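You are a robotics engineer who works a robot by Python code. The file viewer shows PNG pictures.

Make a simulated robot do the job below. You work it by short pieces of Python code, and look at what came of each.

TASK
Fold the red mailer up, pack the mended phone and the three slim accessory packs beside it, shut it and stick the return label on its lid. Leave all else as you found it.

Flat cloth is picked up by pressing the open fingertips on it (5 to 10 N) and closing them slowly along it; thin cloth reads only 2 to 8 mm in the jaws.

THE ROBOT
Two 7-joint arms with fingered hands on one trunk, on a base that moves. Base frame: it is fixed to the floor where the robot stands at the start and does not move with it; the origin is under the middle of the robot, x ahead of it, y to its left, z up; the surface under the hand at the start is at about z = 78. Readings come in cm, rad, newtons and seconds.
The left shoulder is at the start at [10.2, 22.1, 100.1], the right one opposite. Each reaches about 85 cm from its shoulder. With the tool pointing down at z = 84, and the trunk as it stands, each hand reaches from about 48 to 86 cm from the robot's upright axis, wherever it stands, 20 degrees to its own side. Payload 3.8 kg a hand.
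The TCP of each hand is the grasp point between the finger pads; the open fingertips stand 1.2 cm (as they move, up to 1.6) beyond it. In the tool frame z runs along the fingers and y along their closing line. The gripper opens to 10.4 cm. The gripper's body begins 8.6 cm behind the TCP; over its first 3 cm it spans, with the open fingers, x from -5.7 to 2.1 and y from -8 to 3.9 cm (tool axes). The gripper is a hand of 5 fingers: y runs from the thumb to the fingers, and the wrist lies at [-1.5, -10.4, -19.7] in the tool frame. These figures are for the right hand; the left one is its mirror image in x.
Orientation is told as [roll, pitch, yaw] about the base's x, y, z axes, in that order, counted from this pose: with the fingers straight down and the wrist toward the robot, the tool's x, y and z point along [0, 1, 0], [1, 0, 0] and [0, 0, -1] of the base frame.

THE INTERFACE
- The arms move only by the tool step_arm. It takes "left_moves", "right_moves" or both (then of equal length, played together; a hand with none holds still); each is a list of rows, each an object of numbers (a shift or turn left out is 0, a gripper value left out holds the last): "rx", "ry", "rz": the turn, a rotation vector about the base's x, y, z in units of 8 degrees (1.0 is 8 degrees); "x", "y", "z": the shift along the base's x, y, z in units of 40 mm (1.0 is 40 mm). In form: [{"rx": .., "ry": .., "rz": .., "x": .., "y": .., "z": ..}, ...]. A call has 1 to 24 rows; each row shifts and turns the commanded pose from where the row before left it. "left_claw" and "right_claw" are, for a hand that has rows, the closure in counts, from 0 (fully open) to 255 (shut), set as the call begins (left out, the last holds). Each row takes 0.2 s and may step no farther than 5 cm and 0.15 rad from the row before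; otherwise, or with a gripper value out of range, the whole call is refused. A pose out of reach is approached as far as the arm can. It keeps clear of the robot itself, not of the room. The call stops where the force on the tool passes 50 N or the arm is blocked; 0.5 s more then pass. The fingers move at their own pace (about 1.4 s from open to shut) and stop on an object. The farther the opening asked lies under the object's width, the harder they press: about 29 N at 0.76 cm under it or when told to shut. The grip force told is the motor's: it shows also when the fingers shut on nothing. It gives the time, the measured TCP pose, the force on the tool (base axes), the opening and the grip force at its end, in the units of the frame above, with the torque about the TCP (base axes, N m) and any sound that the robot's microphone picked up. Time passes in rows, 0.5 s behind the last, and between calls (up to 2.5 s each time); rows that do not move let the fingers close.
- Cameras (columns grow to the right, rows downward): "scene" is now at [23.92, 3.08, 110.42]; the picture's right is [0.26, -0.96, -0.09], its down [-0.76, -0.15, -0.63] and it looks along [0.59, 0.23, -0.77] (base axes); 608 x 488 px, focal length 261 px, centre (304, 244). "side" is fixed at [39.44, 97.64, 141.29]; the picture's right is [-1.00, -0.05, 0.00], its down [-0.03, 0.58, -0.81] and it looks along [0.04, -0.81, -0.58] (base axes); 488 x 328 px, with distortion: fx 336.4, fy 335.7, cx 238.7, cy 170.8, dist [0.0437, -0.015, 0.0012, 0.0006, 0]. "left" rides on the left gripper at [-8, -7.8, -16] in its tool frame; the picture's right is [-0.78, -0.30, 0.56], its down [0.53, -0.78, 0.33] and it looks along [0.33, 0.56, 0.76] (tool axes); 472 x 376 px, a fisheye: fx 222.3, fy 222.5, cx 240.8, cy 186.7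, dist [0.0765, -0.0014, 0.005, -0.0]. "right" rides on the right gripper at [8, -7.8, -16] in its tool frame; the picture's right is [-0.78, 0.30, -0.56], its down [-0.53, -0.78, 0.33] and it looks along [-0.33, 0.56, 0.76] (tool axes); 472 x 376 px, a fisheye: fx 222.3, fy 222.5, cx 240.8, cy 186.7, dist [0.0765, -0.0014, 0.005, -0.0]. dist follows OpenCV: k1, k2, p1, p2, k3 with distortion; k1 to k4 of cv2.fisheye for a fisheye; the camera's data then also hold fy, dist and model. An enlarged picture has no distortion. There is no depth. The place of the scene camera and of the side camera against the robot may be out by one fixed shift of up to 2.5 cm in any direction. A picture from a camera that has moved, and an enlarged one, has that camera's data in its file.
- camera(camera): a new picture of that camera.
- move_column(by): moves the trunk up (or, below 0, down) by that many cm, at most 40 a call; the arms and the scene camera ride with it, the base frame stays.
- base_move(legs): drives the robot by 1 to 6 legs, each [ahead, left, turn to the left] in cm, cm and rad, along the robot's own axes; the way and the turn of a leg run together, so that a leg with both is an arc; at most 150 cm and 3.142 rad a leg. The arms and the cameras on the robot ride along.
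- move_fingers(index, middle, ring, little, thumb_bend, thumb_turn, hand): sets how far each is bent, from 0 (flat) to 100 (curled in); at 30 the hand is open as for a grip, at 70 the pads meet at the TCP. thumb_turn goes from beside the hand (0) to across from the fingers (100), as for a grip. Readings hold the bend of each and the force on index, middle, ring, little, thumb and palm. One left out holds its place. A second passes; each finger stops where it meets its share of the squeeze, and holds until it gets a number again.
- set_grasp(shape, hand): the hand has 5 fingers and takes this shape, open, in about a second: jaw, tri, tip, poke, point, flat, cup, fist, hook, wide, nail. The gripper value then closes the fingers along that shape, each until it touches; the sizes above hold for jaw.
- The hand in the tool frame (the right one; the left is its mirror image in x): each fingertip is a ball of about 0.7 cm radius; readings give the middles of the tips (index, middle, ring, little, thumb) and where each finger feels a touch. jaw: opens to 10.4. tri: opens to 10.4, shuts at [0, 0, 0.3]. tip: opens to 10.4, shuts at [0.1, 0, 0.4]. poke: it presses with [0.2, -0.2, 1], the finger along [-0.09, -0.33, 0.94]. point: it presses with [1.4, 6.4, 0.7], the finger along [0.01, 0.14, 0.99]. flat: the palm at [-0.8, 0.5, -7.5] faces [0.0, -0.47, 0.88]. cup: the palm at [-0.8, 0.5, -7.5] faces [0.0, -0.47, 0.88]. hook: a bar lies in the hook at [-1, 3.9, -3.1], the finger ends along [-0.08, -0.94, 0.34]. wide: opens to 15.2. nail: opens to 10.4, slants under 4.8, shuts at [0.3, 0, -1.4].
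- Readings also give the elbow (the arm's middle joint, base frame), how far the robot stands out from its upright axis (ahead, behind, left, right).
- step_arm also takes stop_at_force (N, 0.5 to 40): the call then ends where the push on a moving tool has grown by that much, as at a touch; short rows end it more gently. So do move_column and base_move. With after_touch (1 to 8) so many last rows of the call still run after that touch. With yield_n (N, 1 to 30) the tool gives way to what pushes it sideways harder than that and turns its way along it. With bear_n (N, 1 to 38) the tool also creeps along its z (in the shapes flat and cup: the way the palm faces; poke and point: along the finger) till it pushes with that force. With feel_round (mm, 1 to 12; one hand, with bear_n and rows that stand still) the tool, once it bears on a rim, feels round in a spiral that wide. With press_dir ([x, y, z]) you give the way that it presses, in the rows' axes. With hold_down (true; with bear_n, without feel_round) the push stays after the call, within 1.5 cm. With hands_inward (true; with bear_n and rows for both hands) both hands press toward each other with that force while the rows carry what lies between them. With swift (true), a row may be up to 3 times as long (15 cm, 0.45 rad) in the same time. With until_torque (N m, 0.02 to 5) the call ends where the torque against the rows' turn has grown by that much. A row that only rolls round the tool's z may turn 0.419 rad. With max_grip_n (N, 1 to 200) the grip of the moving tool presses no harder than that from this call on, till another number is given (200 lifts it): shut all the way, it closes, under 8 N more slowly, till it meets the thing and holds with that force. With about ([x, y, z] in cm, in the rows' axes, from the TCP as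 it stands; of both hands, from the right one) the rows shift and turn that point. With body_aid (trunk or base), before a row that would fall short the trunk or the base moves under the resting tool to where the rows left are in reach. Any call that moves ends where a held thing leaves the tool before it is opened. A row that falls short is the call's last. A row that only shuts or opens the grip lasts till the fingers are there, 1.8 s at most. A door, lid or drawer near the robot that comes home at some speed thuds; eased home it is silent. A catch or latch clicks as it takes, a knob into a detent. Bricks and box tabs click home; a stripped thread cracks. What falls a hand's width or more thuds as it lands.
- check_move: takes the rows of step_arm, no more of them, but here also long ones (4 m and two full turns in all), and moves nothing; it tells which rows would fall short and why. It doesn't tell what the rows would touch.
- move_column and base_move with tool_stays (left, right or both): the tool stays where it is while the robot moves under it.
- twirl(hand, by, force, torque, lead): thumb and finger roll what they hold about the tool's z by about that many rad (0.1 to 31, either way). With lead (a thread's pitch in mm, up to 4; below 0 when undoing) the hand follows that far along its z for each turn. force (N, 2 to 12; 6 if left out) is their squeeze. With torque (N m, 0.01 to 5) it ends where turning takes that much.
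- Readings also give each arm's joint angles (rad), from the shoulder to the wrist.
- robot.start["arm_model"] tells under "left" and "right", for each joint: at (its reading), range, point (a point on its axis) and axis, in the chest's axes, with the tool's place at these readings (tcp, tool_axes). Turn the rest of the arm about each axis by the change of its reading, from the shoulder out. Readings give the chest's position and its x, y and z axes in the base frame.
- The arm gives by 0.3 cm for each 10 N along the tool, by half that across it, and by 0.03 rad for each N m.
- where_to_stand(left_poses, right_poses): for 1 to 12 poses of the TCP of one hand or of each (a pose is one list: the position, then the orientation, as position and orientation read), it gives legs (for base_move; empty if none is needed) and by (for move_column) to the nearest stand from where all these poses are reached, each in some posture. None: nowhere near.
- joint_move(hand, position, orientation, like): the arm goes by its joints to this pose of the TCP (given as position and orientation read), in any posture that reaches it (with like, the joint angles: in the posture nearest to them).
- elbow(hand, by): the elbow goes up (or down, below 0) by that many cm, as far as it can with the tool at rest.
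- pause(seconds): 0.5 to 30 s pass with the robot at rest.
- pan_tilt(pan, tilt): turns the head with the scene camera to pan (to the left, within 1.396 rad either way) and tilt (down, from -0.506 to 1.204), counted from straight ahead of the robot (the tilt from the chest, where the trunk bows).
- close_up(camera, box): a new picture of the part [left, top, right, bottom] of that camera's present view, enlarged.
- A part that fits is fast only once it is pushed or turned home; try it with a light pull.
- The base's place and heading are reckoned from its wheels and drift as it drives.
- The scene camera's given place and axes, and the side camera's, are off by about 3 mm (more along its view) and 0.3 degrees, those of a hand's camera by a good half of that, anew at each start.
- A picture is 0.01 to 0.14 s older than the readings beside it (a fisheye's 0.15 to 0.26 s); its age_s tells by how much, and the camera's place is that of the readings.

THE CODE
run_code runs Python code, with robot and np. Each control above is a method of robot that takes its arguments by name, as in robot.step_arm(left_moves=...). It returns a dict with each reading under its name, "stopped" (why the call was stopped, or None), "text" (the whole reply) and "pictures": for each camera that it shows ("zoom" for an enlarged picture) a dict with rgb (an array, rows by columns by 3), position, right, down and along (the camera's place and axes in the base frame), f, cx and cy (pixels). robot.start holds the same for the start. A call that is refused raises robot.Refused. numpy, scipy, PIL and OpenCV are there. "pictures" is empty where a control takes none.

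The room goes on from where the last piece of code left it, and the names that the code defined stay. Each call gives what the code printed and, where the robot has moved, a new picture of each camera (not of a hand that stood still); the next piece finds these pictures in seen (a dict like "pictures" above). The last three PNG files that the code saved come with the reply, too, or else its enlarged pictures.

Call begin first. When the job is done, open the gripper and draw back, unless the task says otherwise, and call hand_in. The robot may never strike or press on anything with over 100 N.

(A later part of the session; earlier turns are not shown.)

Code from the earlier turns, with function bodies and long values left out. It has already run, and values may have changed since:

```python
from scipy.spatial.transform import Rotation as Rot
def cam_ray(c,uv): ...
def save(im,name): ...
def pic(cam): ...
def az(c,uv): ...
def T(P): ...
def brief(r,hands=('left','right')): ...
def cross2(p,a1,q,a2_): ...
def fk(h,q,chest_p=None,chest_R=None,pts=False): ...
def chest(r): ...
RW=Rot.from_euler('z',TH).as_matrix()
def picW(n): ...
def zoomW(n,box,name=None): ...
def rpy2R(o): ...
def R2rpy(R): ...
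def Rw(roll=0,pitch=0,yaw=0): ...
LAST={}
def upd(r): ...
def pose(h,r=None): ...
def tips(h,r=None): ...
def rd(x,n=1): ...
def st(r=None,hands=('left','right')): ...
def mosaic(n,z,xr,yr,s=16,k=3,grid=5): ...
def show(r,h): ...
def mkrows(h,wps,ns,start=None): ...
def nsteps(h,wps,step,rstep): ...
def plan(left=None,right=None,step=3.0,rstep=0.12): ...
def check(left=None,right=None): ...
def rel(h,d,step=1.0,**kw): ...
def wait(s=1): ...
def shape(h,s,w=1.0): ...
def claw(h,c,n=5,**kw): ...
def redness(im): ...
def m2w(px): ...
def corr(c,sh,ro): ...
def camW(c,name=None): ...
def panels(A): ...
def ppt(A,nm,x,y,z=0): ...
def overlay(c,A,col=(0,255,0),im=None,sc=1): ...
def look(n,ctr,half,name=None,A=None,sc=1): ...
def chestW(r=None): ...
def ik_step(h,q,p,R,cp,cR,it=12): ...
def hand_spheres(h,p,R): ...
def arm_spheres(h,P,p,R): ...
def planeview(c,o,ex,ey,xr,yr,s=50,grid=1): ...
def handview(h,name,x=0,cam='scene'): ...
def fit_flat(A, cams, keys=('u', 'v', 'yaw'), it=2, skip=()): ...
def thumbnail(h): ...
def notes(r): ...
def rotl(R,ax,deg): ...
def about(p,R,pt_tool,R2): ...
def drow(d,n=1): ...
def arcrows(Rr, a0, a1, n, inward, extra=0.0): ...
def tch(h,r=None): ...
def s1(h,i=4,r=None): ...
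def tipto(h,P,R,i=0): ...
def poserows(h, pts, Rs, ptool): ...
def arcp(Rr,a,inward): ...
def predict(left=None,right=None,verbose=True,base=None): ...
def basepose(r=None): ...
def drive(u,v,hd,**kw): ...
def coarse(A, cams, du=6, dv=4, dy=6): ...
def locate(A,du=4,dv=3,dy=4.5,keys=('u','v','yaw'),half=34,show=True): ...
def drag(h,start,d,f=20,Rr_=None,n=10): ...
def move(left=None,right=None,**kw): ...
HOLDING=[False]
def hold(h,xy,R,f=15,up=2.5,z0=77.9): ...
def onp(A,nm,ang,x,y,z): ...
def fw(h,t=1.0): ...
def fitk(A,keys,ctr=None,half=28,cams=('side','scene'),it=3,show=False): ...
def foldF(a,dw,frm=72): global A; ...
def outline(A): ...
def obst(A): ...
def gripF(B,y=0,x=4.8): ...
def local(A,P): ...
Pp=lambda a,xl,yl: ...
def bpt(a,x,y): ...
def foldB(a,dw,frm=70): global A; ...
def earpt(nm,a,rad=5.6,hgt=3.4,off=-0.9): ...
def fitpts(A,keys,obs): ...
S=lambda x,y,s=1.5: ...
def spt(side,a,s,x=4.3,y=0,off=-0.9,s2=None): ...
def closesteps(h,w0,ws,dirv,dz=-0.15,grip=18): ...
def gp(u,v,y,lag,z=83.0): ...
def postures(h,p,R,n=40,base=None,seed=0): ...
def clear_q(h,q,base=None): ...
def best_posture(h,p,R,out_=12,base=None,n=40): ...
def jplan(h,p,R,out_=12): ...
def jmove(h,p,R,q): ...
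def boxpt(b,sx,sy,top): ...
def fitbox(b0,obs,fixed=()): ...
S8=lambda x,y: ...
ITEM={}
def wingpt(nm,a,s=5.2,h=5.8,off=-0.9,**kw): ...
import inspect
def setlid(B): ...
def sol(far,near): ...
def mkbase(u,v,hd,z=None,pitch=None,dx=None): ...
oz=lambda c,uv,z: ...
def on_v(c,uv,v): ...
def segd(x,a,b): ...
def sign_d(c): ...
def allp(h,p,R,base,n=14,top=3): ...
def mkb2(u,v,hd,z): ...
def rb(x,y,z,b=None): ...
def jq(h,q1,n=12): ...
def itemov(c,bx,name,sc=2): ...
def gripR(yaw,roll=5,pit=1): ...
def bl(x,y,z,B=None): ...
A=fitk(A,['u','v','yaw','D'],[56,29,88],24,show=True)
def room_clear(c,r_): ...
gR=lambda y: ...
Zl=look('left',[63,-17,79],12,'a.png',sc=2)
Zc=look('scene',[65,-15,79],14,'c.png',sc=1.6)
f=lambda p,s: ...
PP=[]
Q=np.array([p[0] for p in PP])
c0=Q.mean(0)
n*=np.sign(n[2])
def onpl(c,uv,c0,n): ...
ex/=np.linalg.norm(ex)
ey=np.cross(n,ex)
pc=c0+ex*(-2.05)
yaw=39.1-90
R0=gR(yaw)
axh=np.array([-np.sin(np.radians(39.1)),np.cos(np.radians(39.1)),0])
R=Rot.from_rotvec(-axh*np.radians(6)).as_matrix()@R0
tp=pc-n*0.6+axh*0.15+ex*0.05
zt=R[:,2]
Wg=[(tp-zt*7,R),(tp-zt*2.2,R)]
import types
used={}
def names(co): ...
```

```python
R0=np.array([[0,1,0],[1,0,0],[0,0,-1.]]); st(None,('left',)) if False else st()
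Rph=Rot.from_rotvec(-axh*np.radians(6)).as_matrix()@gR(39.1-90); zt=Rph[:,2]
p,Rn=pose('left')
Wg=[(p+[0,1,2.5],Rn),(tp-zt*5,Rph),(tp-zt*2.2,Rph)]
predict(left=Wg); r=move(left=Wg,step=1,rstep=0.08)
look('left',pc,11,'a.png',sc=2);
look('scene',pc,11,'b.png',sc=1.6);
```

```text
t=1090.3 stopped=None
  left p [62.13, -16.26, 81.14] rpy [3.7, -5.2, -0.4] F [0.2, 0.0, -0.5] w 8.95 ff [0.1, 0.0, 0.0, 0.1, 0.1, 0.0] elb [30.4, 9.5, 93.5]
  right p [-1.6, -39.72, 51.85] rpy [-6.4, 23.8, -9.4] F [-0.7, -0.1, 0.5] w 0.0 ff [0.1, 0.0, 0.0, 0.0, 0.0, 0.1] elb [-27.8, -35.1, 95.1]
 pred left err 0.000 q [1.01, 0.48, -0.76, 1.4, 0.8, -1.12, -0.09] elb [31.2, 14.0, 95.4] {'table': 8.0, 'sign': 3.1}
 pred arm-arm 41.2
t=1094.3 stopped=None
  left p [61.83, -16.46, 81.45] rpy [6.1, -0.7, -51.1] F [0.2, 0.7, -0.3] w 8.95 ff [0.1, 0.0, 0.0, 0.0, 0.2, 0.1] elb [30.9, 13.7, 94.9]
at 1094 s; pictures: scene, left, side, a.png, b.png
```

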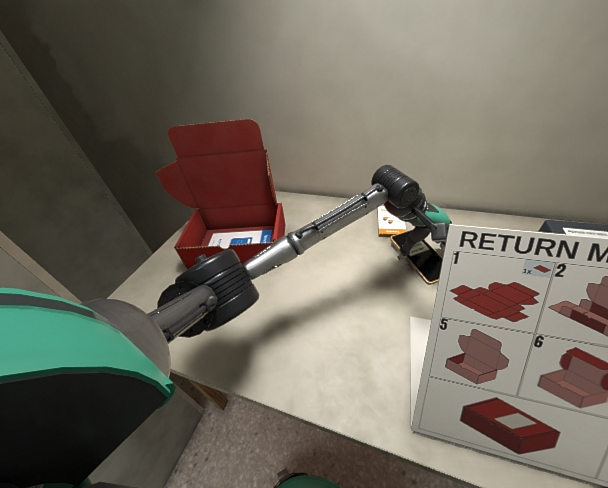

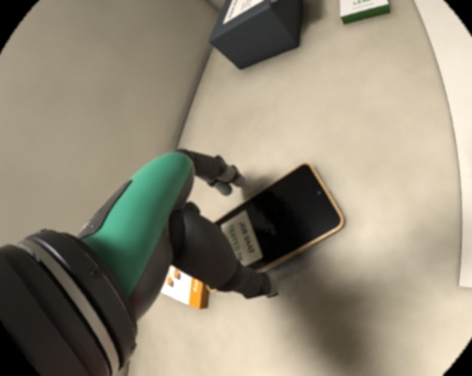

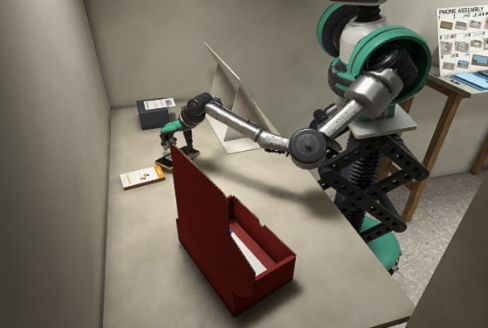

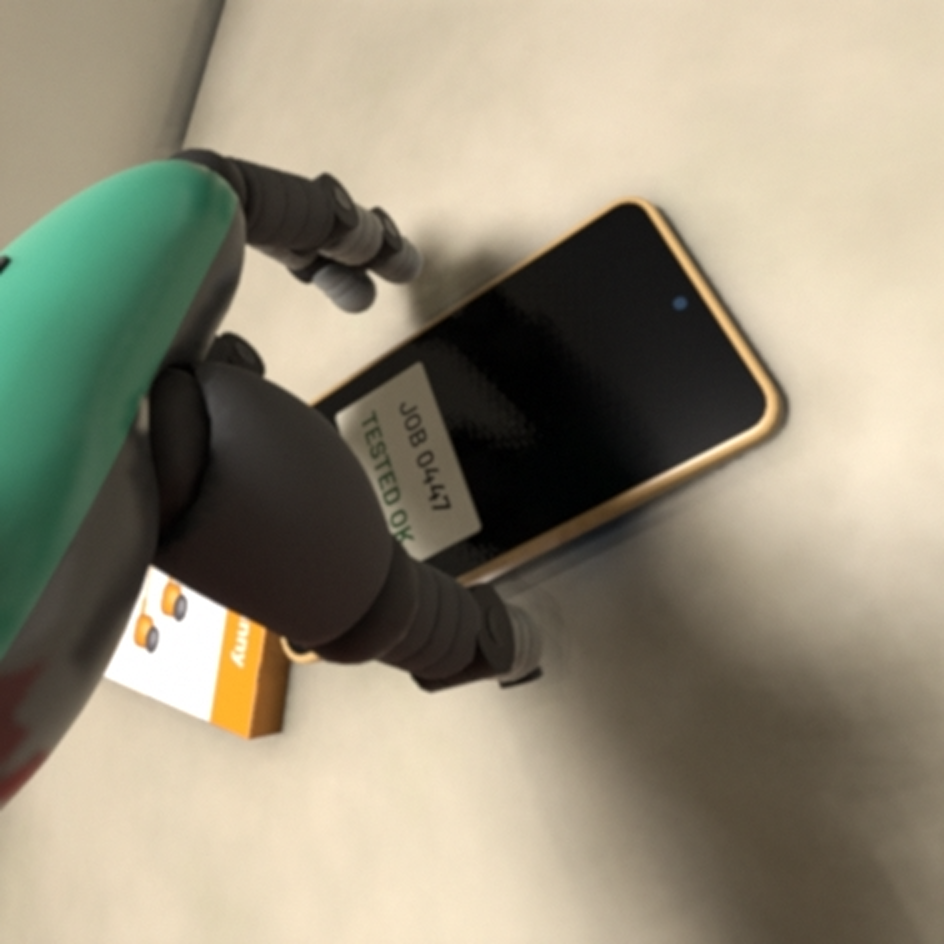

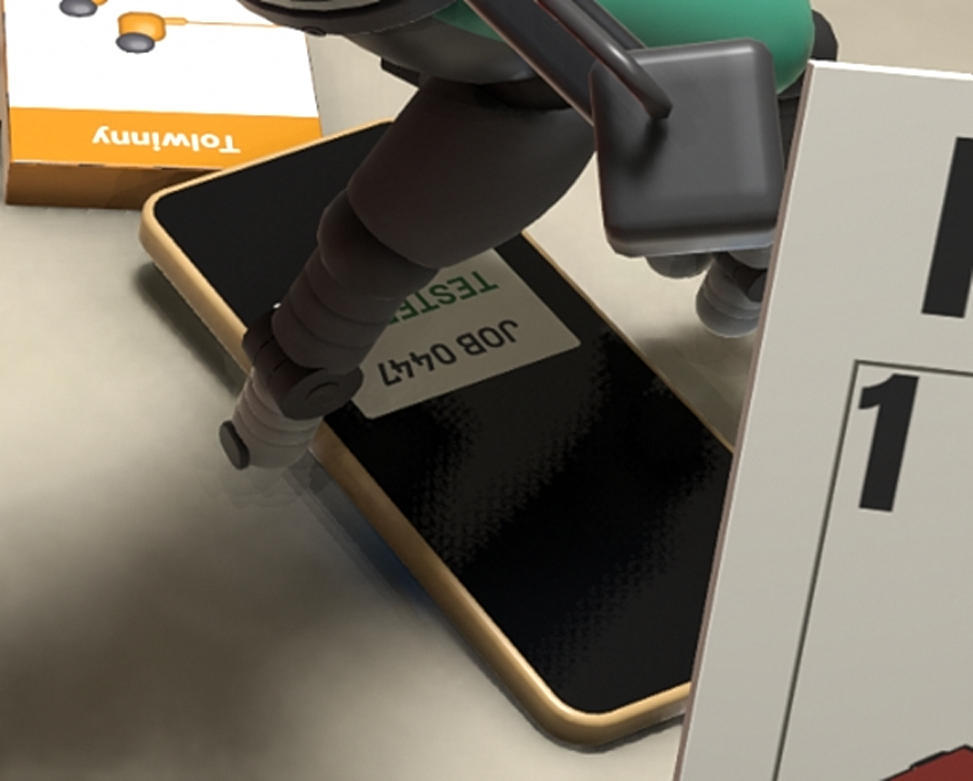

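```python
r=move(left=(tp+zt*0.3,Rph),step=0.15,stop_at_force=2.5); print(rd(tips('left'),2))
r=claw('left',255,8,max_grip_n=14); st(r,('left',)); print(rd(tips('left'),2), tch('left')); HOLDING[0]=True
print(rd(np.array(LAST['left_fingertips']),2))
r=upd(robot.step_arm(left_moves=drow([0,0,0.8],4))); notes(r); r=wait(0.5); st(r,('left',)); print(tch('left'))
def dotpos():
    z_=zoomW('left',[290,150,370,240]); return z_
D0=dotpos(); ims=[D0['rgb']]
for i in range(2):
    r=wait(5); print(r['left_gripper_width'],r['left_finger forces'],tch('left')); ims.append(dotpos()['rgb'])
save(np.hstack(ims),'a.png')
look('scene',pc+[0,0,1],9,'b.png',sc=1.6);
```

```text
t=1098.5 stopped=stopped in row 18 (left hand): the force on the tool changed by as much as was asked; the commanded pose now lies on the row's line, as far along as the tool got
  left p [62.03, -16.31, 79.08] rpy [6.0, -0.7, -50.9] F [-0.1, -0.5, 0.7] w 8.95 ff [0.3, 0.1, 0.0, 0.0, 0.6, 0.0] elb [30.6, 13.4, 94.7]
[[64.71, -20.87, 78.71], [66.08, -19.8, 78.84], [63.0, -14.47, 84.89], [63.74, -13.75, 85.62], [58.67, -12.16, 78.72]]
t=1100.6 stopped=None
  left p [61.97, -16.39, 79.31] rpy [6.0, -0.6, -50.7] F [-1.0, 1.2, 4.6] w 6.77 ff [8.8, 5.1, 0.0, 0.0, 15.1, 0.0] elb [30.6, 13.4, 94.7]
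[[63.94, -20.22, 78.84], [65.41, -19.05, 79.07], [62.88, -14.61, 85.84], [63.7, -13.95, 86.41], [59.54, -13.3, 78.99]] [(0, [-0.87, 3.88, 0.49]), (1, [0.95, 3.82, 0.42]), (4, [0.05, -3.76, 0.5])]
[[-0.95, 4.21, 0.42], [0.94, 4.23, 0.38], [2.5, -0.74, -6.31], [3.61, -0.72, -6.77], [0.05, -3.93, 0.29]]
t=1102.3 stopped=None
  left p [61.99, -16.49, 79.94] rpy [6.0, -0.6, -50.7] F [0.4, 1.0, -0.9] w 6.76 ff [7.9, 5.4, 0.0, 0.1, 13.4, 0.0] elb [30.6, 13.6, 94.6]
[(0, [-0.86, 3.77, 0.37]), (1, [0.95, 3.84, 0.36]), (4, [-0.02, -3.51, 0.32])]
6.76 [8.2, 5.3, 0.1, 0.1, 13.5, 0.0] [(0, [-0.82, 3.84, 0.45]), (1, [0.96, 3.76, 0.4]), (4, [0.09, -3.48, 0.26])]
6.75 [8.1, 5.4, 0.0, 0.0, 13.7, 0.0] [(0, [-0.96, 3.81, 0.45]), (1, [0.91, 3.83, 0.43]), (4, [0.0, -3.5, 0.27])]
at 1112 s; pictures: scene, left, side, a.png, b.png
```

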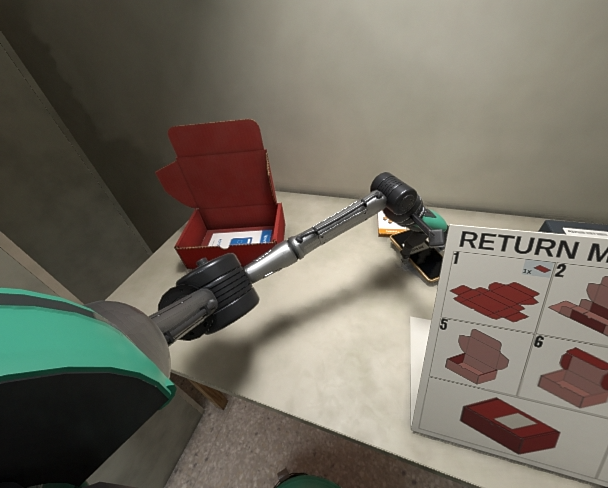

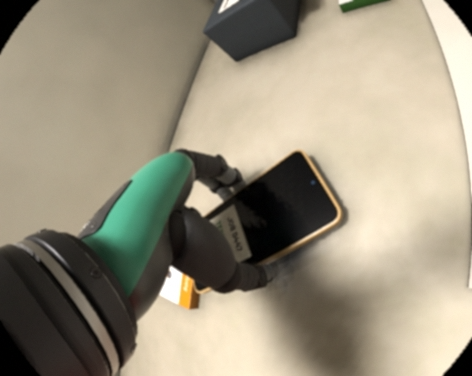

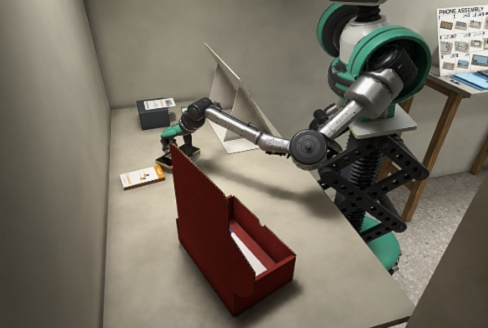

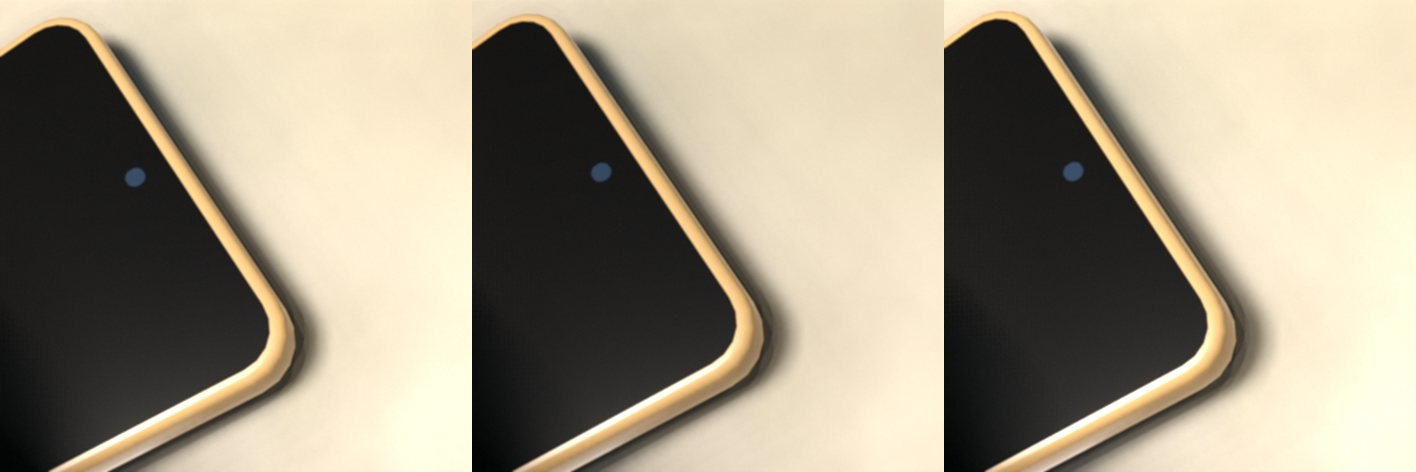

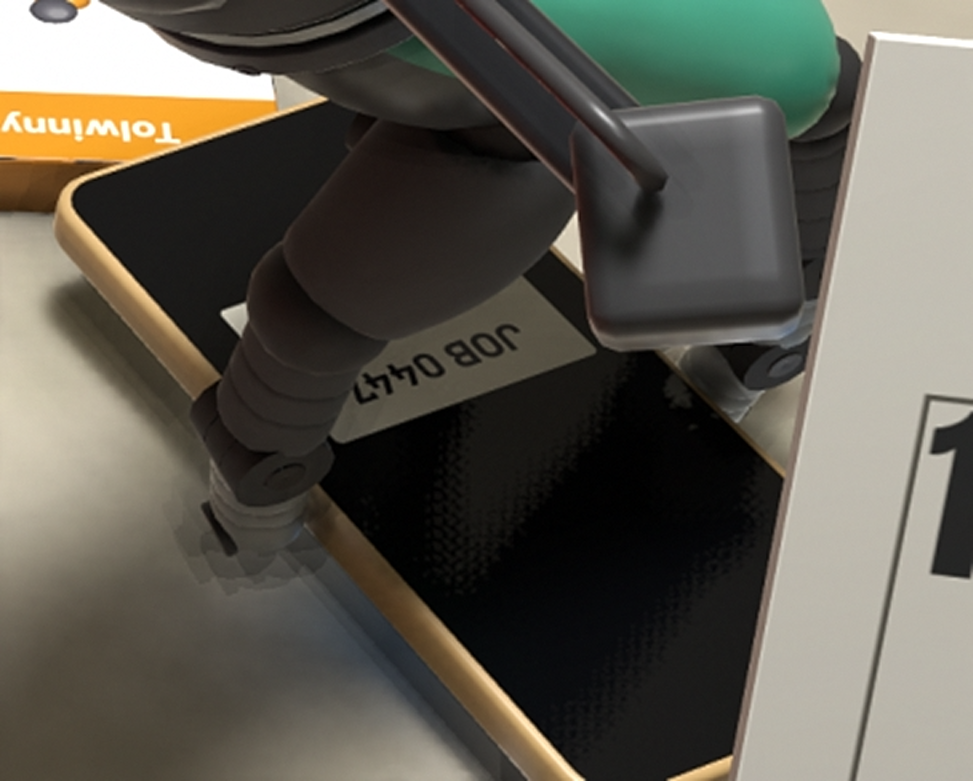

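```python
def dotxy():
    z_=zoomW('left',[290,150,370,240]); im=z_['rgb'].astype(float)
    m=(im[...,2]-im[...,0]>25)&(im[...,2]>60)&(im[...,2]<170); ys,xs=np.nonzero(m)
    return (round(xs.mean(),1),round(ys.mean(),1),len(xs)) if len(xs) else None
print(dotxy())
for w in [(np.array([59,-14,80.6]),Rot.from_rotvec(-axh*np.radians(4)).as_matrix()@gR(-48)),(np.array([57,-9,80.4]),gR(-30)),(np.array([54,-3,80.4]),gR(-10)),(np.array([51,2,80.4]),gR(5))]:
    r=move(left=w,step=0.7,rstep=0.04,quiet=True); print(r['stopped'],r['left_gripper_width'],r['left_finger forces'],dotxy(),rd(RW.T@r['left_elbow']))
    if r['stopped']: break
```

```text
(np.float64(128.7), np.float64(171.1), 287)
None 6.75 [7.9, 5.8, 0.1, 0.0, 13.8, 0.1] (np.float64(130.0), np.float64(176.9), 276) [29.0, 17.2, 93.7]
None 6.75 [7.8, 6.0, 0.0, 0.1, 13.8, 0.0] (np.float64(130.3), np.float64(176.1), 256) [25.7, 20.3, 92.6]
None 6.74 [8.0, 5.9, 0.0, 0.0, 13.9, 0.0] (np.float64(130.1), np.float64(174.8), 254) [22.6, 24.2, 92.4]
None 6.74 [8.1, 5.3, 0.1, 0.1, 13.6, 0.0] (np.float64(130.2), np.float64(167.3), 260) [19.3, 27.1, 93.0]
at 1121 s; pictures: scene, left, side, 1022_zoom.png, 1024_zoom.png, 1026_zoom.png
```

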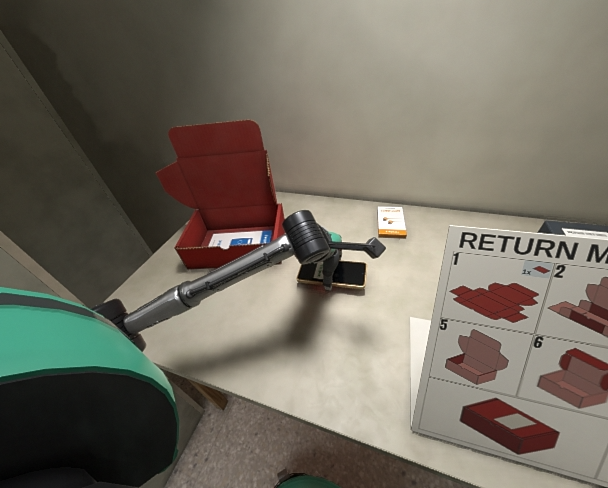

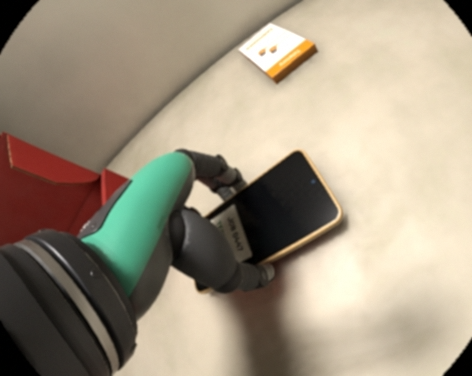

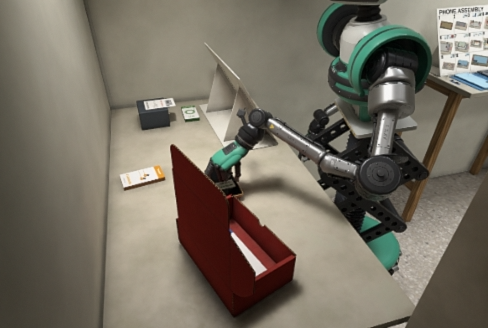

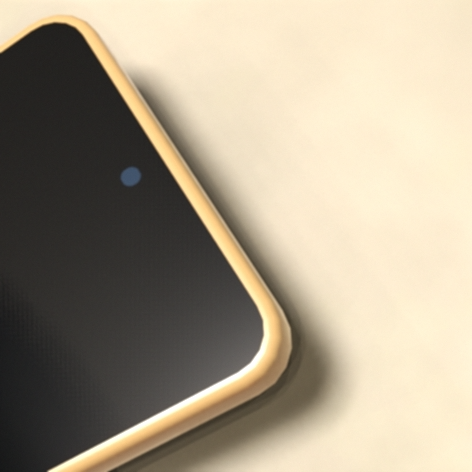

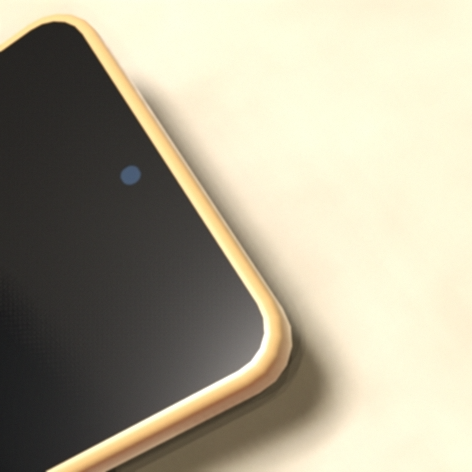

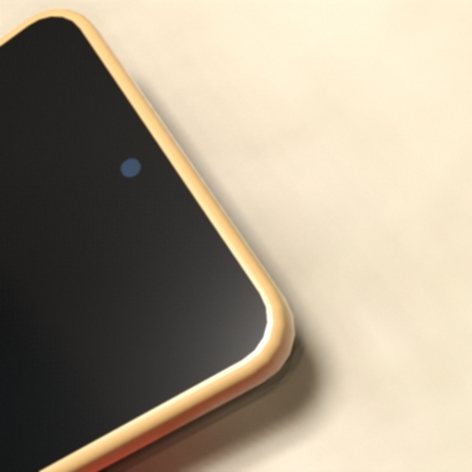

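```python
Rb=gR(A['yaw'])
Wc=[(bl(-11,-22,88),gR(12)),(bl(-6,-8,88),Rb),(bl(-2.5,-0.2,88),Rb),(bl(0,-0.2,87.5),Rb),(bl(0,-0.2,82.2),Rb)]
predict(left=Wc)
r=move(left=Wc,step=0.9,rstep=0.04); print(dotxy())
if not r['stopped']:
    r=move(left=(bl(0,-0.2,80.0),Rb),step=0.15,stop_at_force=2.5); print(rd(tips('left'),2))
look('left',bl(0,0,81),14,'a.png',sc=2);
```

```text
pred left err 0.000 q [-0.1, 1.02, 0.38, 1.79, 0.71, -1.18, 0.6] elb [12.9, 33.2, 97.6] {'table': 8.1, 'sign': 8.2, 'lid': 4.1}
 pred arm-arm 45.0
t=1131.1 stopped=None
  left p [55.83, 29.09, 82.17] rpy [0.2, -1.5, 17.3] F [-0.3, 0.4, -1.7] w 6.74 ff [7.8, 5.9, 0.0, 0.1, 13.7, 0.0] elb [12.8, 32.5, 96.4]
(np.float64(209.0), np.float64(187.9), 7217)
t=1134.4 stopped=stopped in row 14 (left hand): the force on the tool changed by as much as was asked; the commanded pose now lies on the row's line, as far along as the tool got
  left p [55.63, 29.28, 80.67] rpy [-0.2, -1.0, 17.2] F [0.3, -0.5, 0.3] w 6.74 ff [7.8, 5.9, 0.0, 0.0, 14.8, 0.1] elb [12.6, 32.3, 96.0]
[[59.94, 29.69, 80.42], [59.48, 31.43, 80.22], [54.33, 31.5, 87.2], [53.78, 32.64, 87.65], [51.79, 28.08, 80.3]]
at 1134 s; pictures: scene, left, side, a.png
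```

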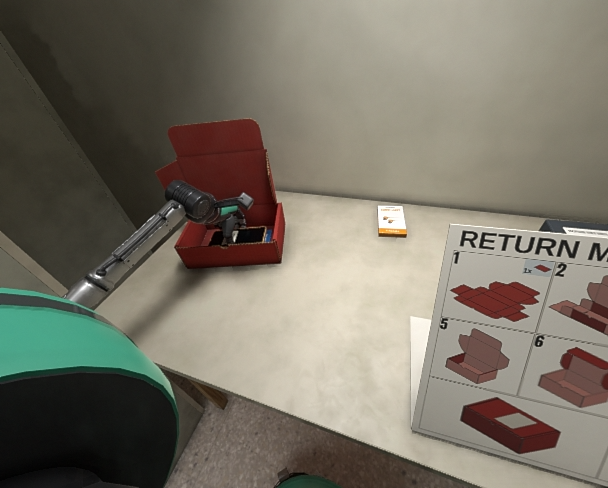

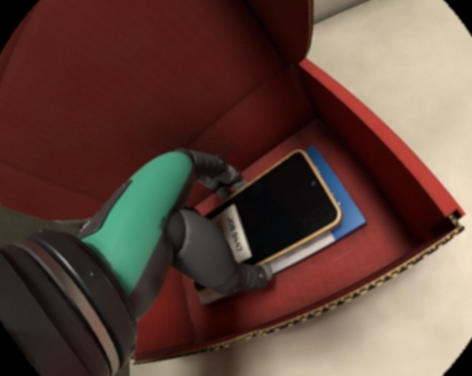

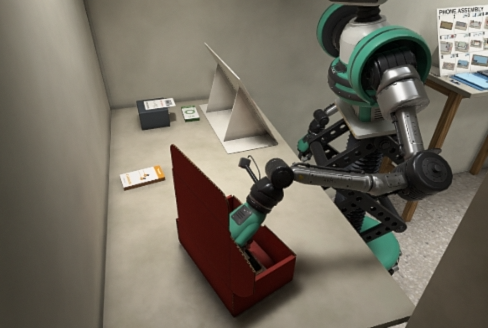

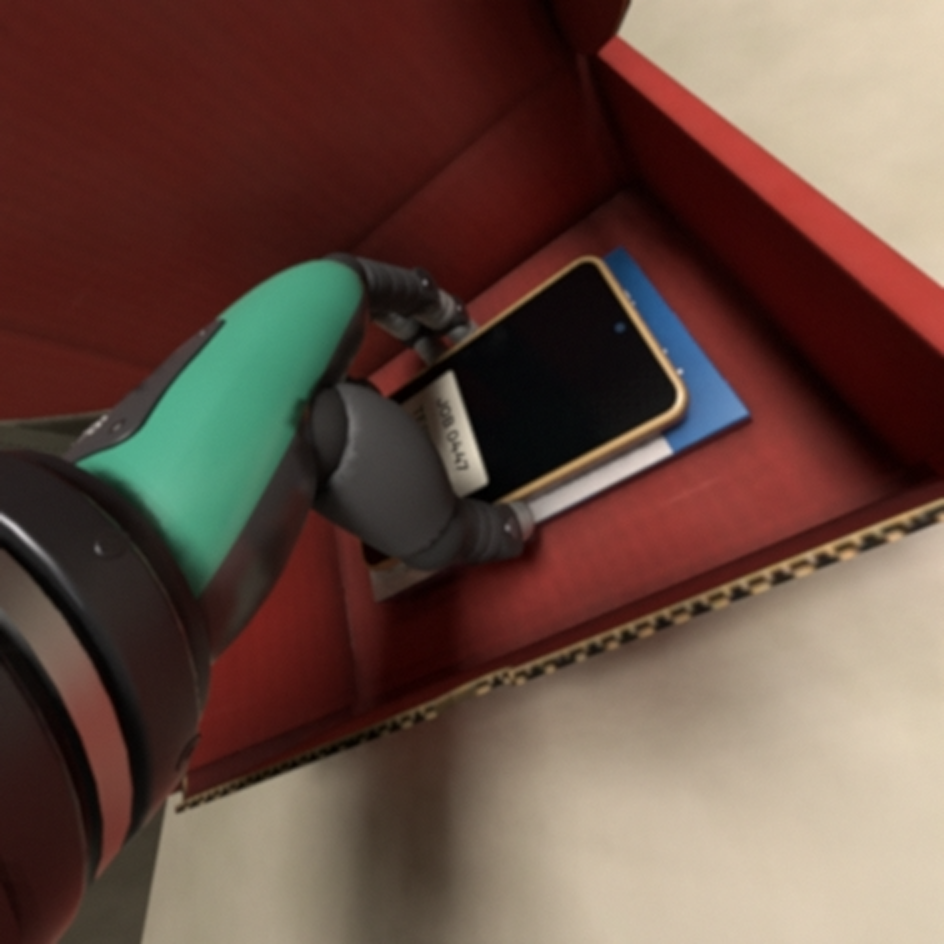

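```python
HOLDING[0]=False
r=claw('left',55,6); st(r,('left',))
r=move(left=[(bl(0,-0.2,84),Rb),(bl(-0.4,-0.2,89),Rb),(bl(-6,0,92),Rb)],step=1.2)
Zl=look('left',bl(0,0,80),15,'a.png',sc=2);
r=move(left=[(bl(-9,-10,92),Rw(yaw=5)),(np.array([57,-2,90]),Rw(yaw=-30)),(np.array([62,-12,88]),Rw(yaw=-50))],step=2.5); print(LAST['left_joint angles'])
Zl=look('left',boxpt(ITEM['orange'],0,0,1),11); itemov(Zl,ITEM['orange'],'b.png')
```

```text
t=1136.5 stopped=None
  left p [55.65, 29.29, 80.64] rpy [-0.2, -1.2, 17.3] F [0.2, 0.3, 0.1] w 8.21 ff [0.0, 0.1, 0.0, 0.0, 0.1, 0.0] elb [12.5, 32.5, 95.7]
t=1139.8 stopped=None
  left p [49.87, 27.59, 91.88] rpy [-0.3, -0.8, 17.4] F [-0.2, 0.3, 0.0] w 8.21 ff [0.1, 0.1, 0.1, 0.1, 0.0, 0.0] elb [11.0, 32.8, 96.2]
t=1144.1 stopped=None
  left p [62.14, -12.06, 88.01] rpy [0.2, 0.1, -50.1] F [-0.3, 0.9, -0.2] w 8.21 ff [0.0, 0.1, 0.0, 0.0, 0.0, 0.0] elb [31.8, 16.2, 97.3]
[1.061, 0.543, -0.618, 1.442, 0.967, -1.311, -0.14]
at 1144 s; pictures: scene, left, side, a.png, b.png
```

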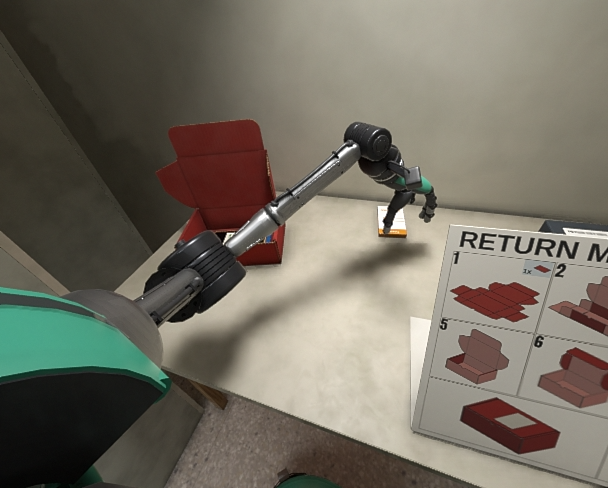

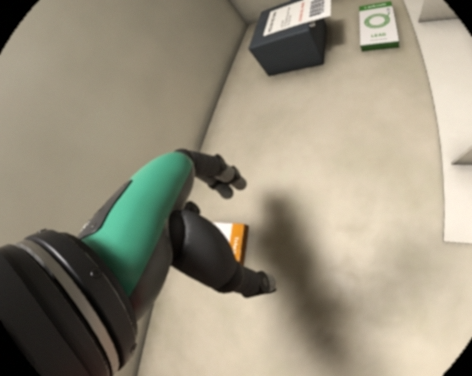

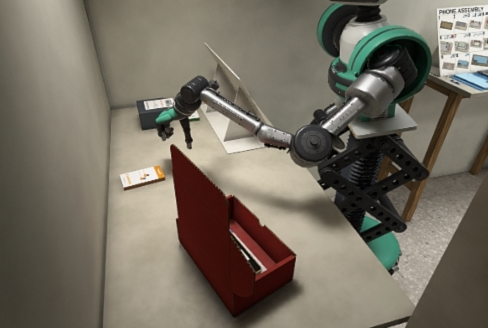

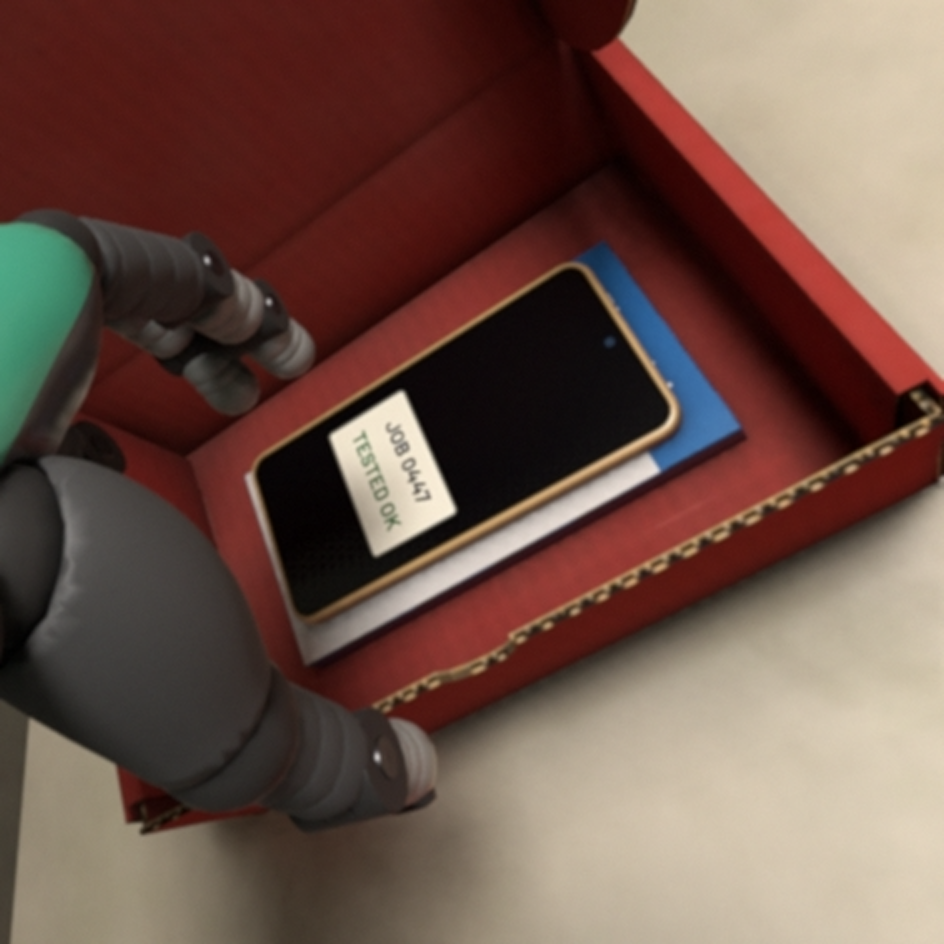

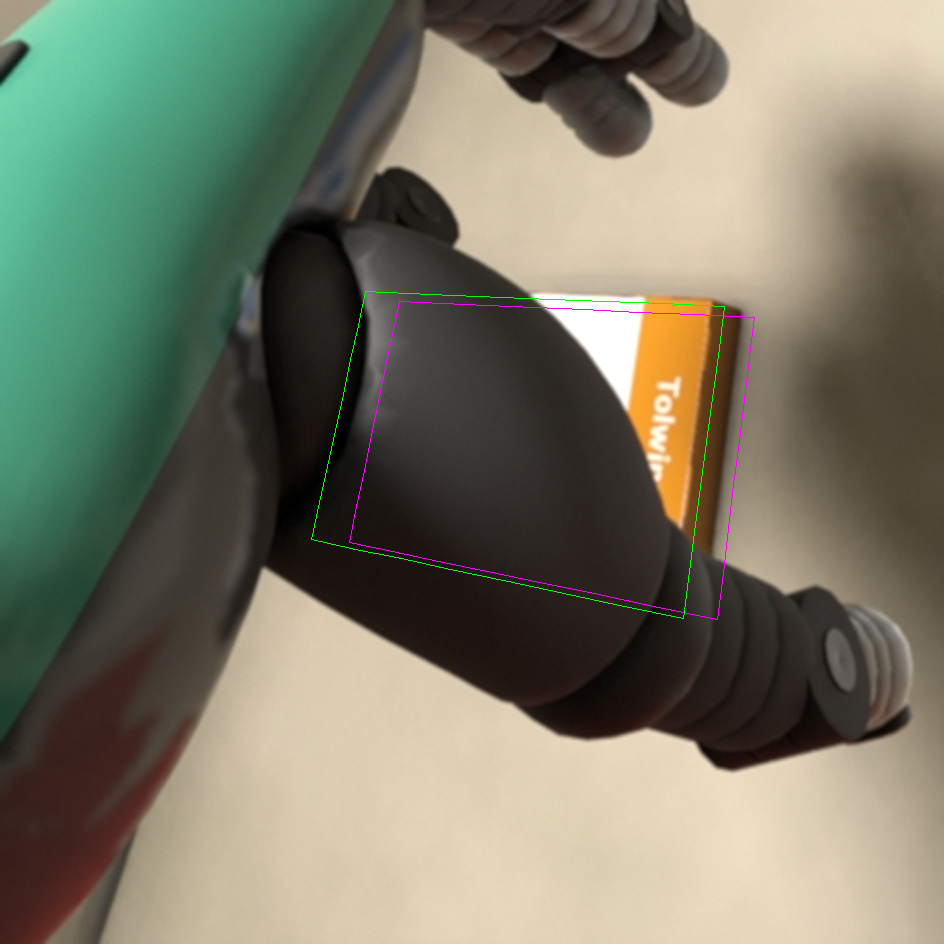

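```python
ITEM['orange'][:2]+=[0.3,-0.15]
drive(-1.5,-16.5,-28,tool_stays='left')
r=upd(robot.move_column(by=-8.5,tool_stays='left')); notes(r); st(r,('left',)); print(chestW()[0],LAST['left_joint angles'])
Ro=gR(-80.7)
Wg=[(np.array([70,-7,87]),gR(-70)),(np.array([74.2,-8.5,85]),Ro),(np.array([74.2,-8.5,79.1]),Ro)]
predict(left=Wg); check(left=Wg);
```

```text
t=1147.8 stopped=None
  left p [62.35, -12.55, 88.07] rpy [0.3, -0.2, -50.3] F [-0.3, 0.4, 0.4] w 8.21 ff [0.0, 0.0, 0.0, 0.1, 0.1, 0.1] elb [33.5, 18.7, 99.9]
  right p [-5.9, -44.26, 51.89] rpy [-6.4, 23.8, -23.1] F [-0.4, 0.0, 0.8] w 0.0 ff [0.0, 0.1, 0.0, 0.0, 0.1, 0.0] elb [-30.8, -33.5, 95.3]
base [-1.4, -16.7, -28.4]
t=1149.8 stopped=None
  left p [62.26, -12.56, 87.95] rpy [0.3, -0.2, -50.3] F [0.1, -0.1, 0.3] w 8.21 ff [0.1, 0.1, 0.1, 0.0, 0.0, 0.1] elb [36.7, 18.8, 93.6]
[  3.42172239 -19.24235474 103.42      ] [0.768, 1.194, -0.12, 1.946, 1.332, -1.384, 0.051]
 pred left err 0.000 q [1.19, 0.87, -0.37, 1.03, 1.44, -1.52, -1.06] elb [42.5, 9.4, 92.0] {'wall': 4.3, 'table': 6.1, 'lid': 6.1, 'tray': 4.5}
 pred arm-arm 45.9
every row is in reach
left fingertips at the last pose, as now bent (base frame): [[74.6, 11.6, 78.8], [76.1, 12.4, 78.8], [74.8, 18.1, 84.6], [75.8, 18.7, 85.3], [70.7, 20.5, 78.8]]
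at 1150 s; pictures: scene, right, left, side
```

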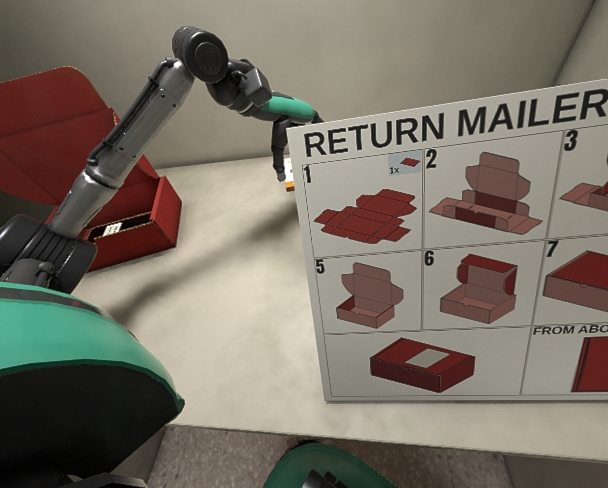

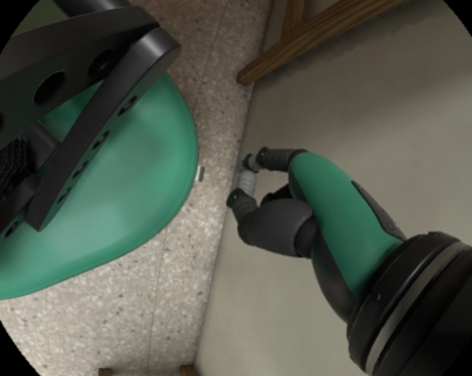

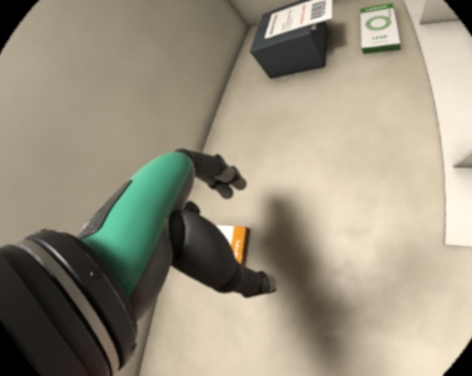

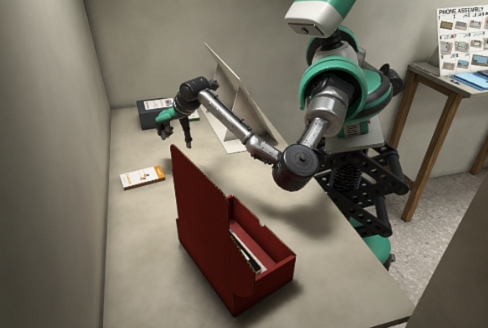

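```python
r=move(left=[Wg[0],(np.array([74.2,-8,85]),Ro)],step=1.5,rstep=0.08,left_claw=35); print(LAST['left_joint angles'])
Zl=look('left',boxpt(ITEM['orange'],0,0,1),11); itemov(Zl,ITEM['orange'],'a.png')
```

```text
t=1152.7 stopped=None
  left p [74.41, -8.04, 85.11] rpy [-0.3, -0.8, -80.9] F [-1.0, 0.2, -0.2] w 8.95 ff [0.1, 0.0, 0.0, 0.1, 0.1, 0.0] elb [43.5, 8.8, 94.4]
[1.318, 0.871, -0.367, 1.007, 1.417, -1.632, -1.011]
at 1153 s; pictures: scene, left, side, a.png
```

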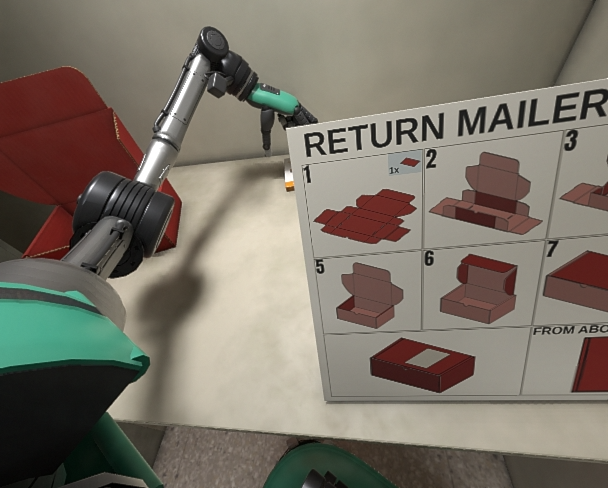

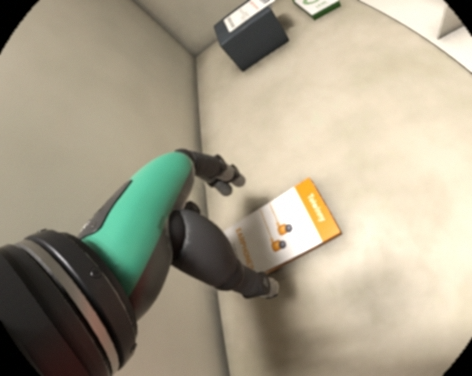

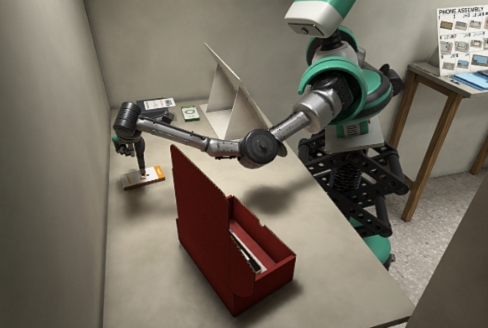

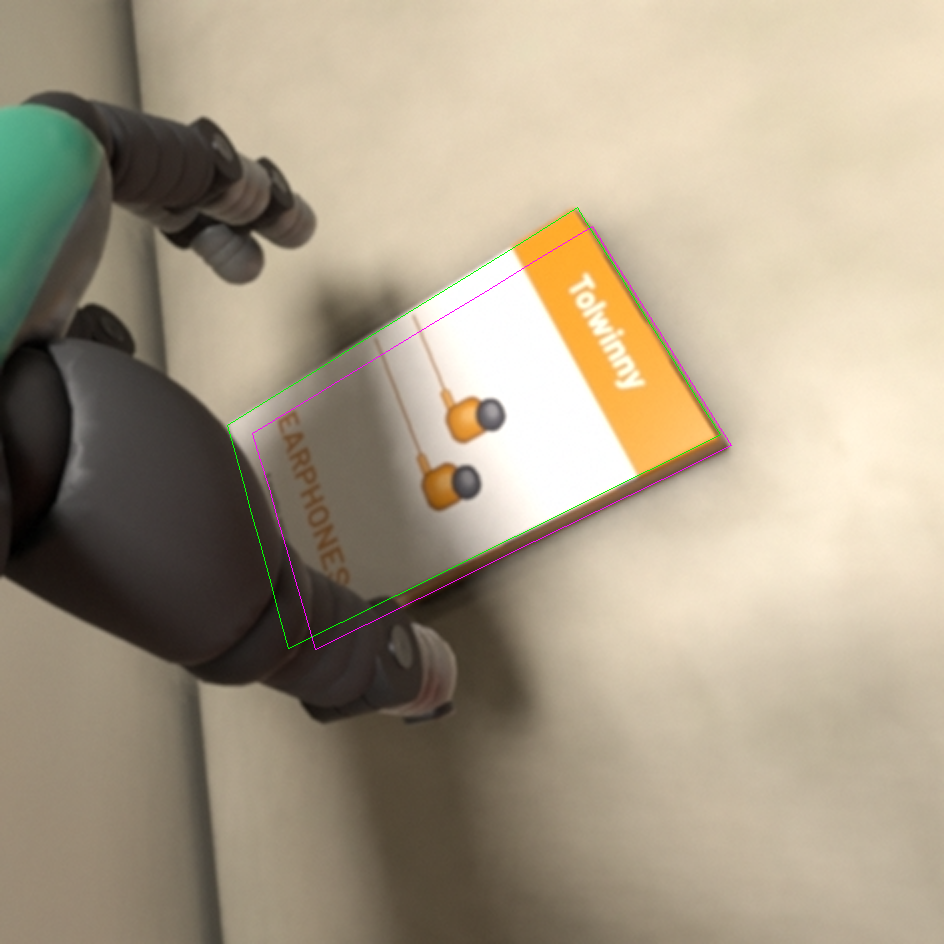

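```python
r=move(left=(np.array([74.25,-8.5,80.5]),Ro),step=1,stop_at_force=3)
r=move(left=(np.array([74.25,-8.5,78.8]),Ro),step=0.15,stop_at_force=2.5); print(rd(tips('left'),2))
r=claw('left',255,8,max_grip_n=12); st(r,('left',)); print(tch('left')); HOLDING[0]=True
r=upd(robot.step_arm(left_moves=drow([0,0,1.2],4))); notes(r); r=wait(1); st(r,('left',))
r=move(left=[(np.array([69,-11,80.8]),gR(-68)),(np.array([63,-14,80.8]),gR(-50))],step=0.8,rstep=0.04); print(tch('left'),LAST['left_joint angles'])
```

```text
t=1155.0 stopped=None
  left p [74.26, -8.55, 80.37] rpy [0.3, -0.9, -80.9] F [-0.2, -0.0, -0.4] w 8.95 ff [0.0, 0.0, 0.1, 0.0, 0.0, 0.0] elb [42.4, 9.0, 92.0]
t=1158.5 stopped=stopped in row 11 (left hand): the force on the tool changed by as much as was asked; the commanded pose now lies on the row's line, as far along as the tool got
  left p [74.12, -8.39, 79.11] rpy [0.2, -1.0, -80.5] F [0.7, -0.1, 1.0] w 8.87 ff [0.1, 0.0, 0.0, 0.0, 1.2, 0.0] elb [42.0, 9.3, 91.5]
[[74.18, -13.63, 78.89], [75.85, -13.35, 78.88], [76.48, -7.21, 84.61], [77.5, -6.86, 85.27], [73.22, -3.13, 78.71]]
t=1160.5 stopped=None
  left p [74.01, -8.46, 79.29] rpy [0.2, -1.0, -80.4] F [-0.2, 1.2, 3.4] w 6.39 ff [5.3, 5.2, 0.1, 0.0, 13.8, 0.1] elb [42.3, 9.4, 91.3]
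[(0, [-0.77, 3.43, 0.41]), (1, [0.8, 3.37, 0.39]), (4, [-0.13, -3.82, 0.48])]
t=1162.6 stopped=None
  left p [74.17, -8.53, 80.1] rpy [0.2, -1.2, -80.4] F [-0.2, 0.6, -0.4] w 6.39 ff [5.6, 6.0, 0.1, 0.0, 11.6, 0.0] elb [42.7, 9.3, 91.8]
t=1166.3 stopped=None
  left p [63.03, -13.9, 80.88] rpy [-0.1, -1.3, -50.1] F [-0.2, -0.3, 0.4] w 6.39 ff [5.5, 5.8, 0.0, 0.1, 11.6, 0.1] elb [35.4, 18.3, 90.6]
[(0, [-0.85, 3.33, 0.49]), (1, [0.77, 3.36, 0.43]), (4, [0.04, -3.44, 0.36])] [0.597, 1.114, -0.115, 1.941, 1.203, -1.239, 0.026]
at 1166 s; pictures: scene, left, side
```

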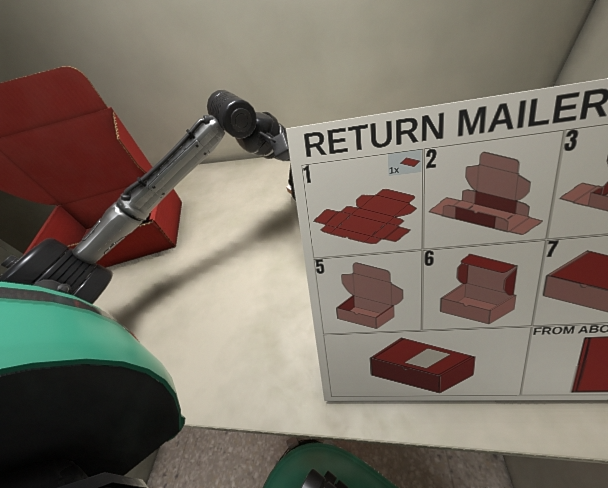

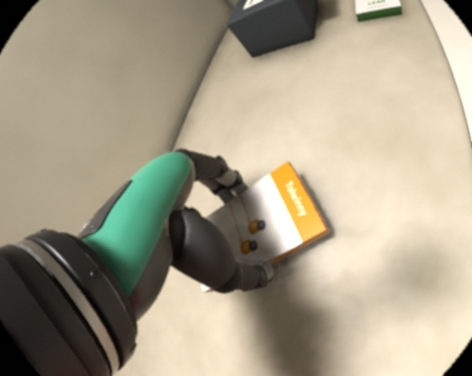

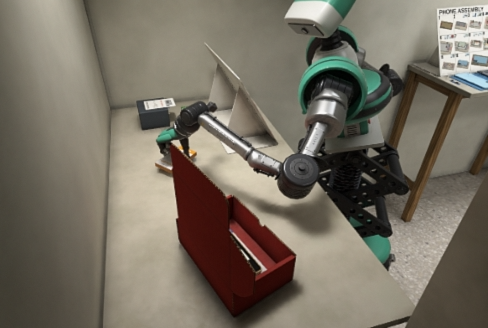

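```python
r=upd(robot.move_column(by=8.5,tool_stays='left')); notes(r)
drive(-4,-12,-14,tool_stays='left')
r=move(left=[(np.array([56,-5,80.8]),gR(-15)),(np.array([51,2,80.8]),gR(5))],step=1,rstep=0.05)
assert not r['stopped'] and r['left_gripper_width']>6
A=fitk(A,['u','v','yaw'],[56,29,88],24)
Rb=gR(A['yaw'])
Wc=[(bl(-11,-22,88.3),gR(12)),(bl(-6,-8,88.3),Rb),(bl(-2.5,-0.2,88.3),Rb),(bl(0.1,-0.2,87.5),Rb),(bl(0.1,-0.2,83.5),Rb)]
r=move(left=Wc,step=1,rstep=0.05)
look('left',bl(0,0,81),14,'a.png',A,sc=2);
```

```text
t=1172.2 stopped=None
  left p [62.88, -13.43, 80.91] rpy [-0.3, -1.2, -49.5] F [0.3, -1.2, 0.8] w 6.39 ff [5.6, 5.9, 0.1, 0.1, 11.5, 0.0] elb [30.0, 13.9, 94.8]
  right p [-1.37, -39.95, 51.8] rpy [-6.4, 23.7, -8.5] F [-0.3, 0.1, 0.4] w 0.0 ff [0.1, 0.0, 0.1, 0.1, 0.0, 0.1] elb [-27.9, -35.4, 95.5]
base [-4.4, -12.4, -14.0]
t=1177.1 stopped=None
  left p [51.02, 2.2, 80.94] rpy [0.1, -1.1, 4.8] F [0.6, -0.3, 0.7] w 6.31 ff [6.2, 5.6, 0.0, 0.1, 11.9, 0.2] elb [18.5, 26.1, 92.0]
fit 234 rms 1.69 {'u': 55.76, 'v': 29.61, 'yaw': 17.01}
t=1186.4 stopped=None
  left p [56.0, 29.37, 83.51] rpy [0.0, -1.3, 17.3] F [0.8, 0.1, -0.7] w 6.4 ff [6.0, 5.5, 0.1, 0.0, 11.5, 0.1] elb [13.1, 31.9, 96.0]
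at 1186 s; pictures: scene, right, left, side, a.png
```

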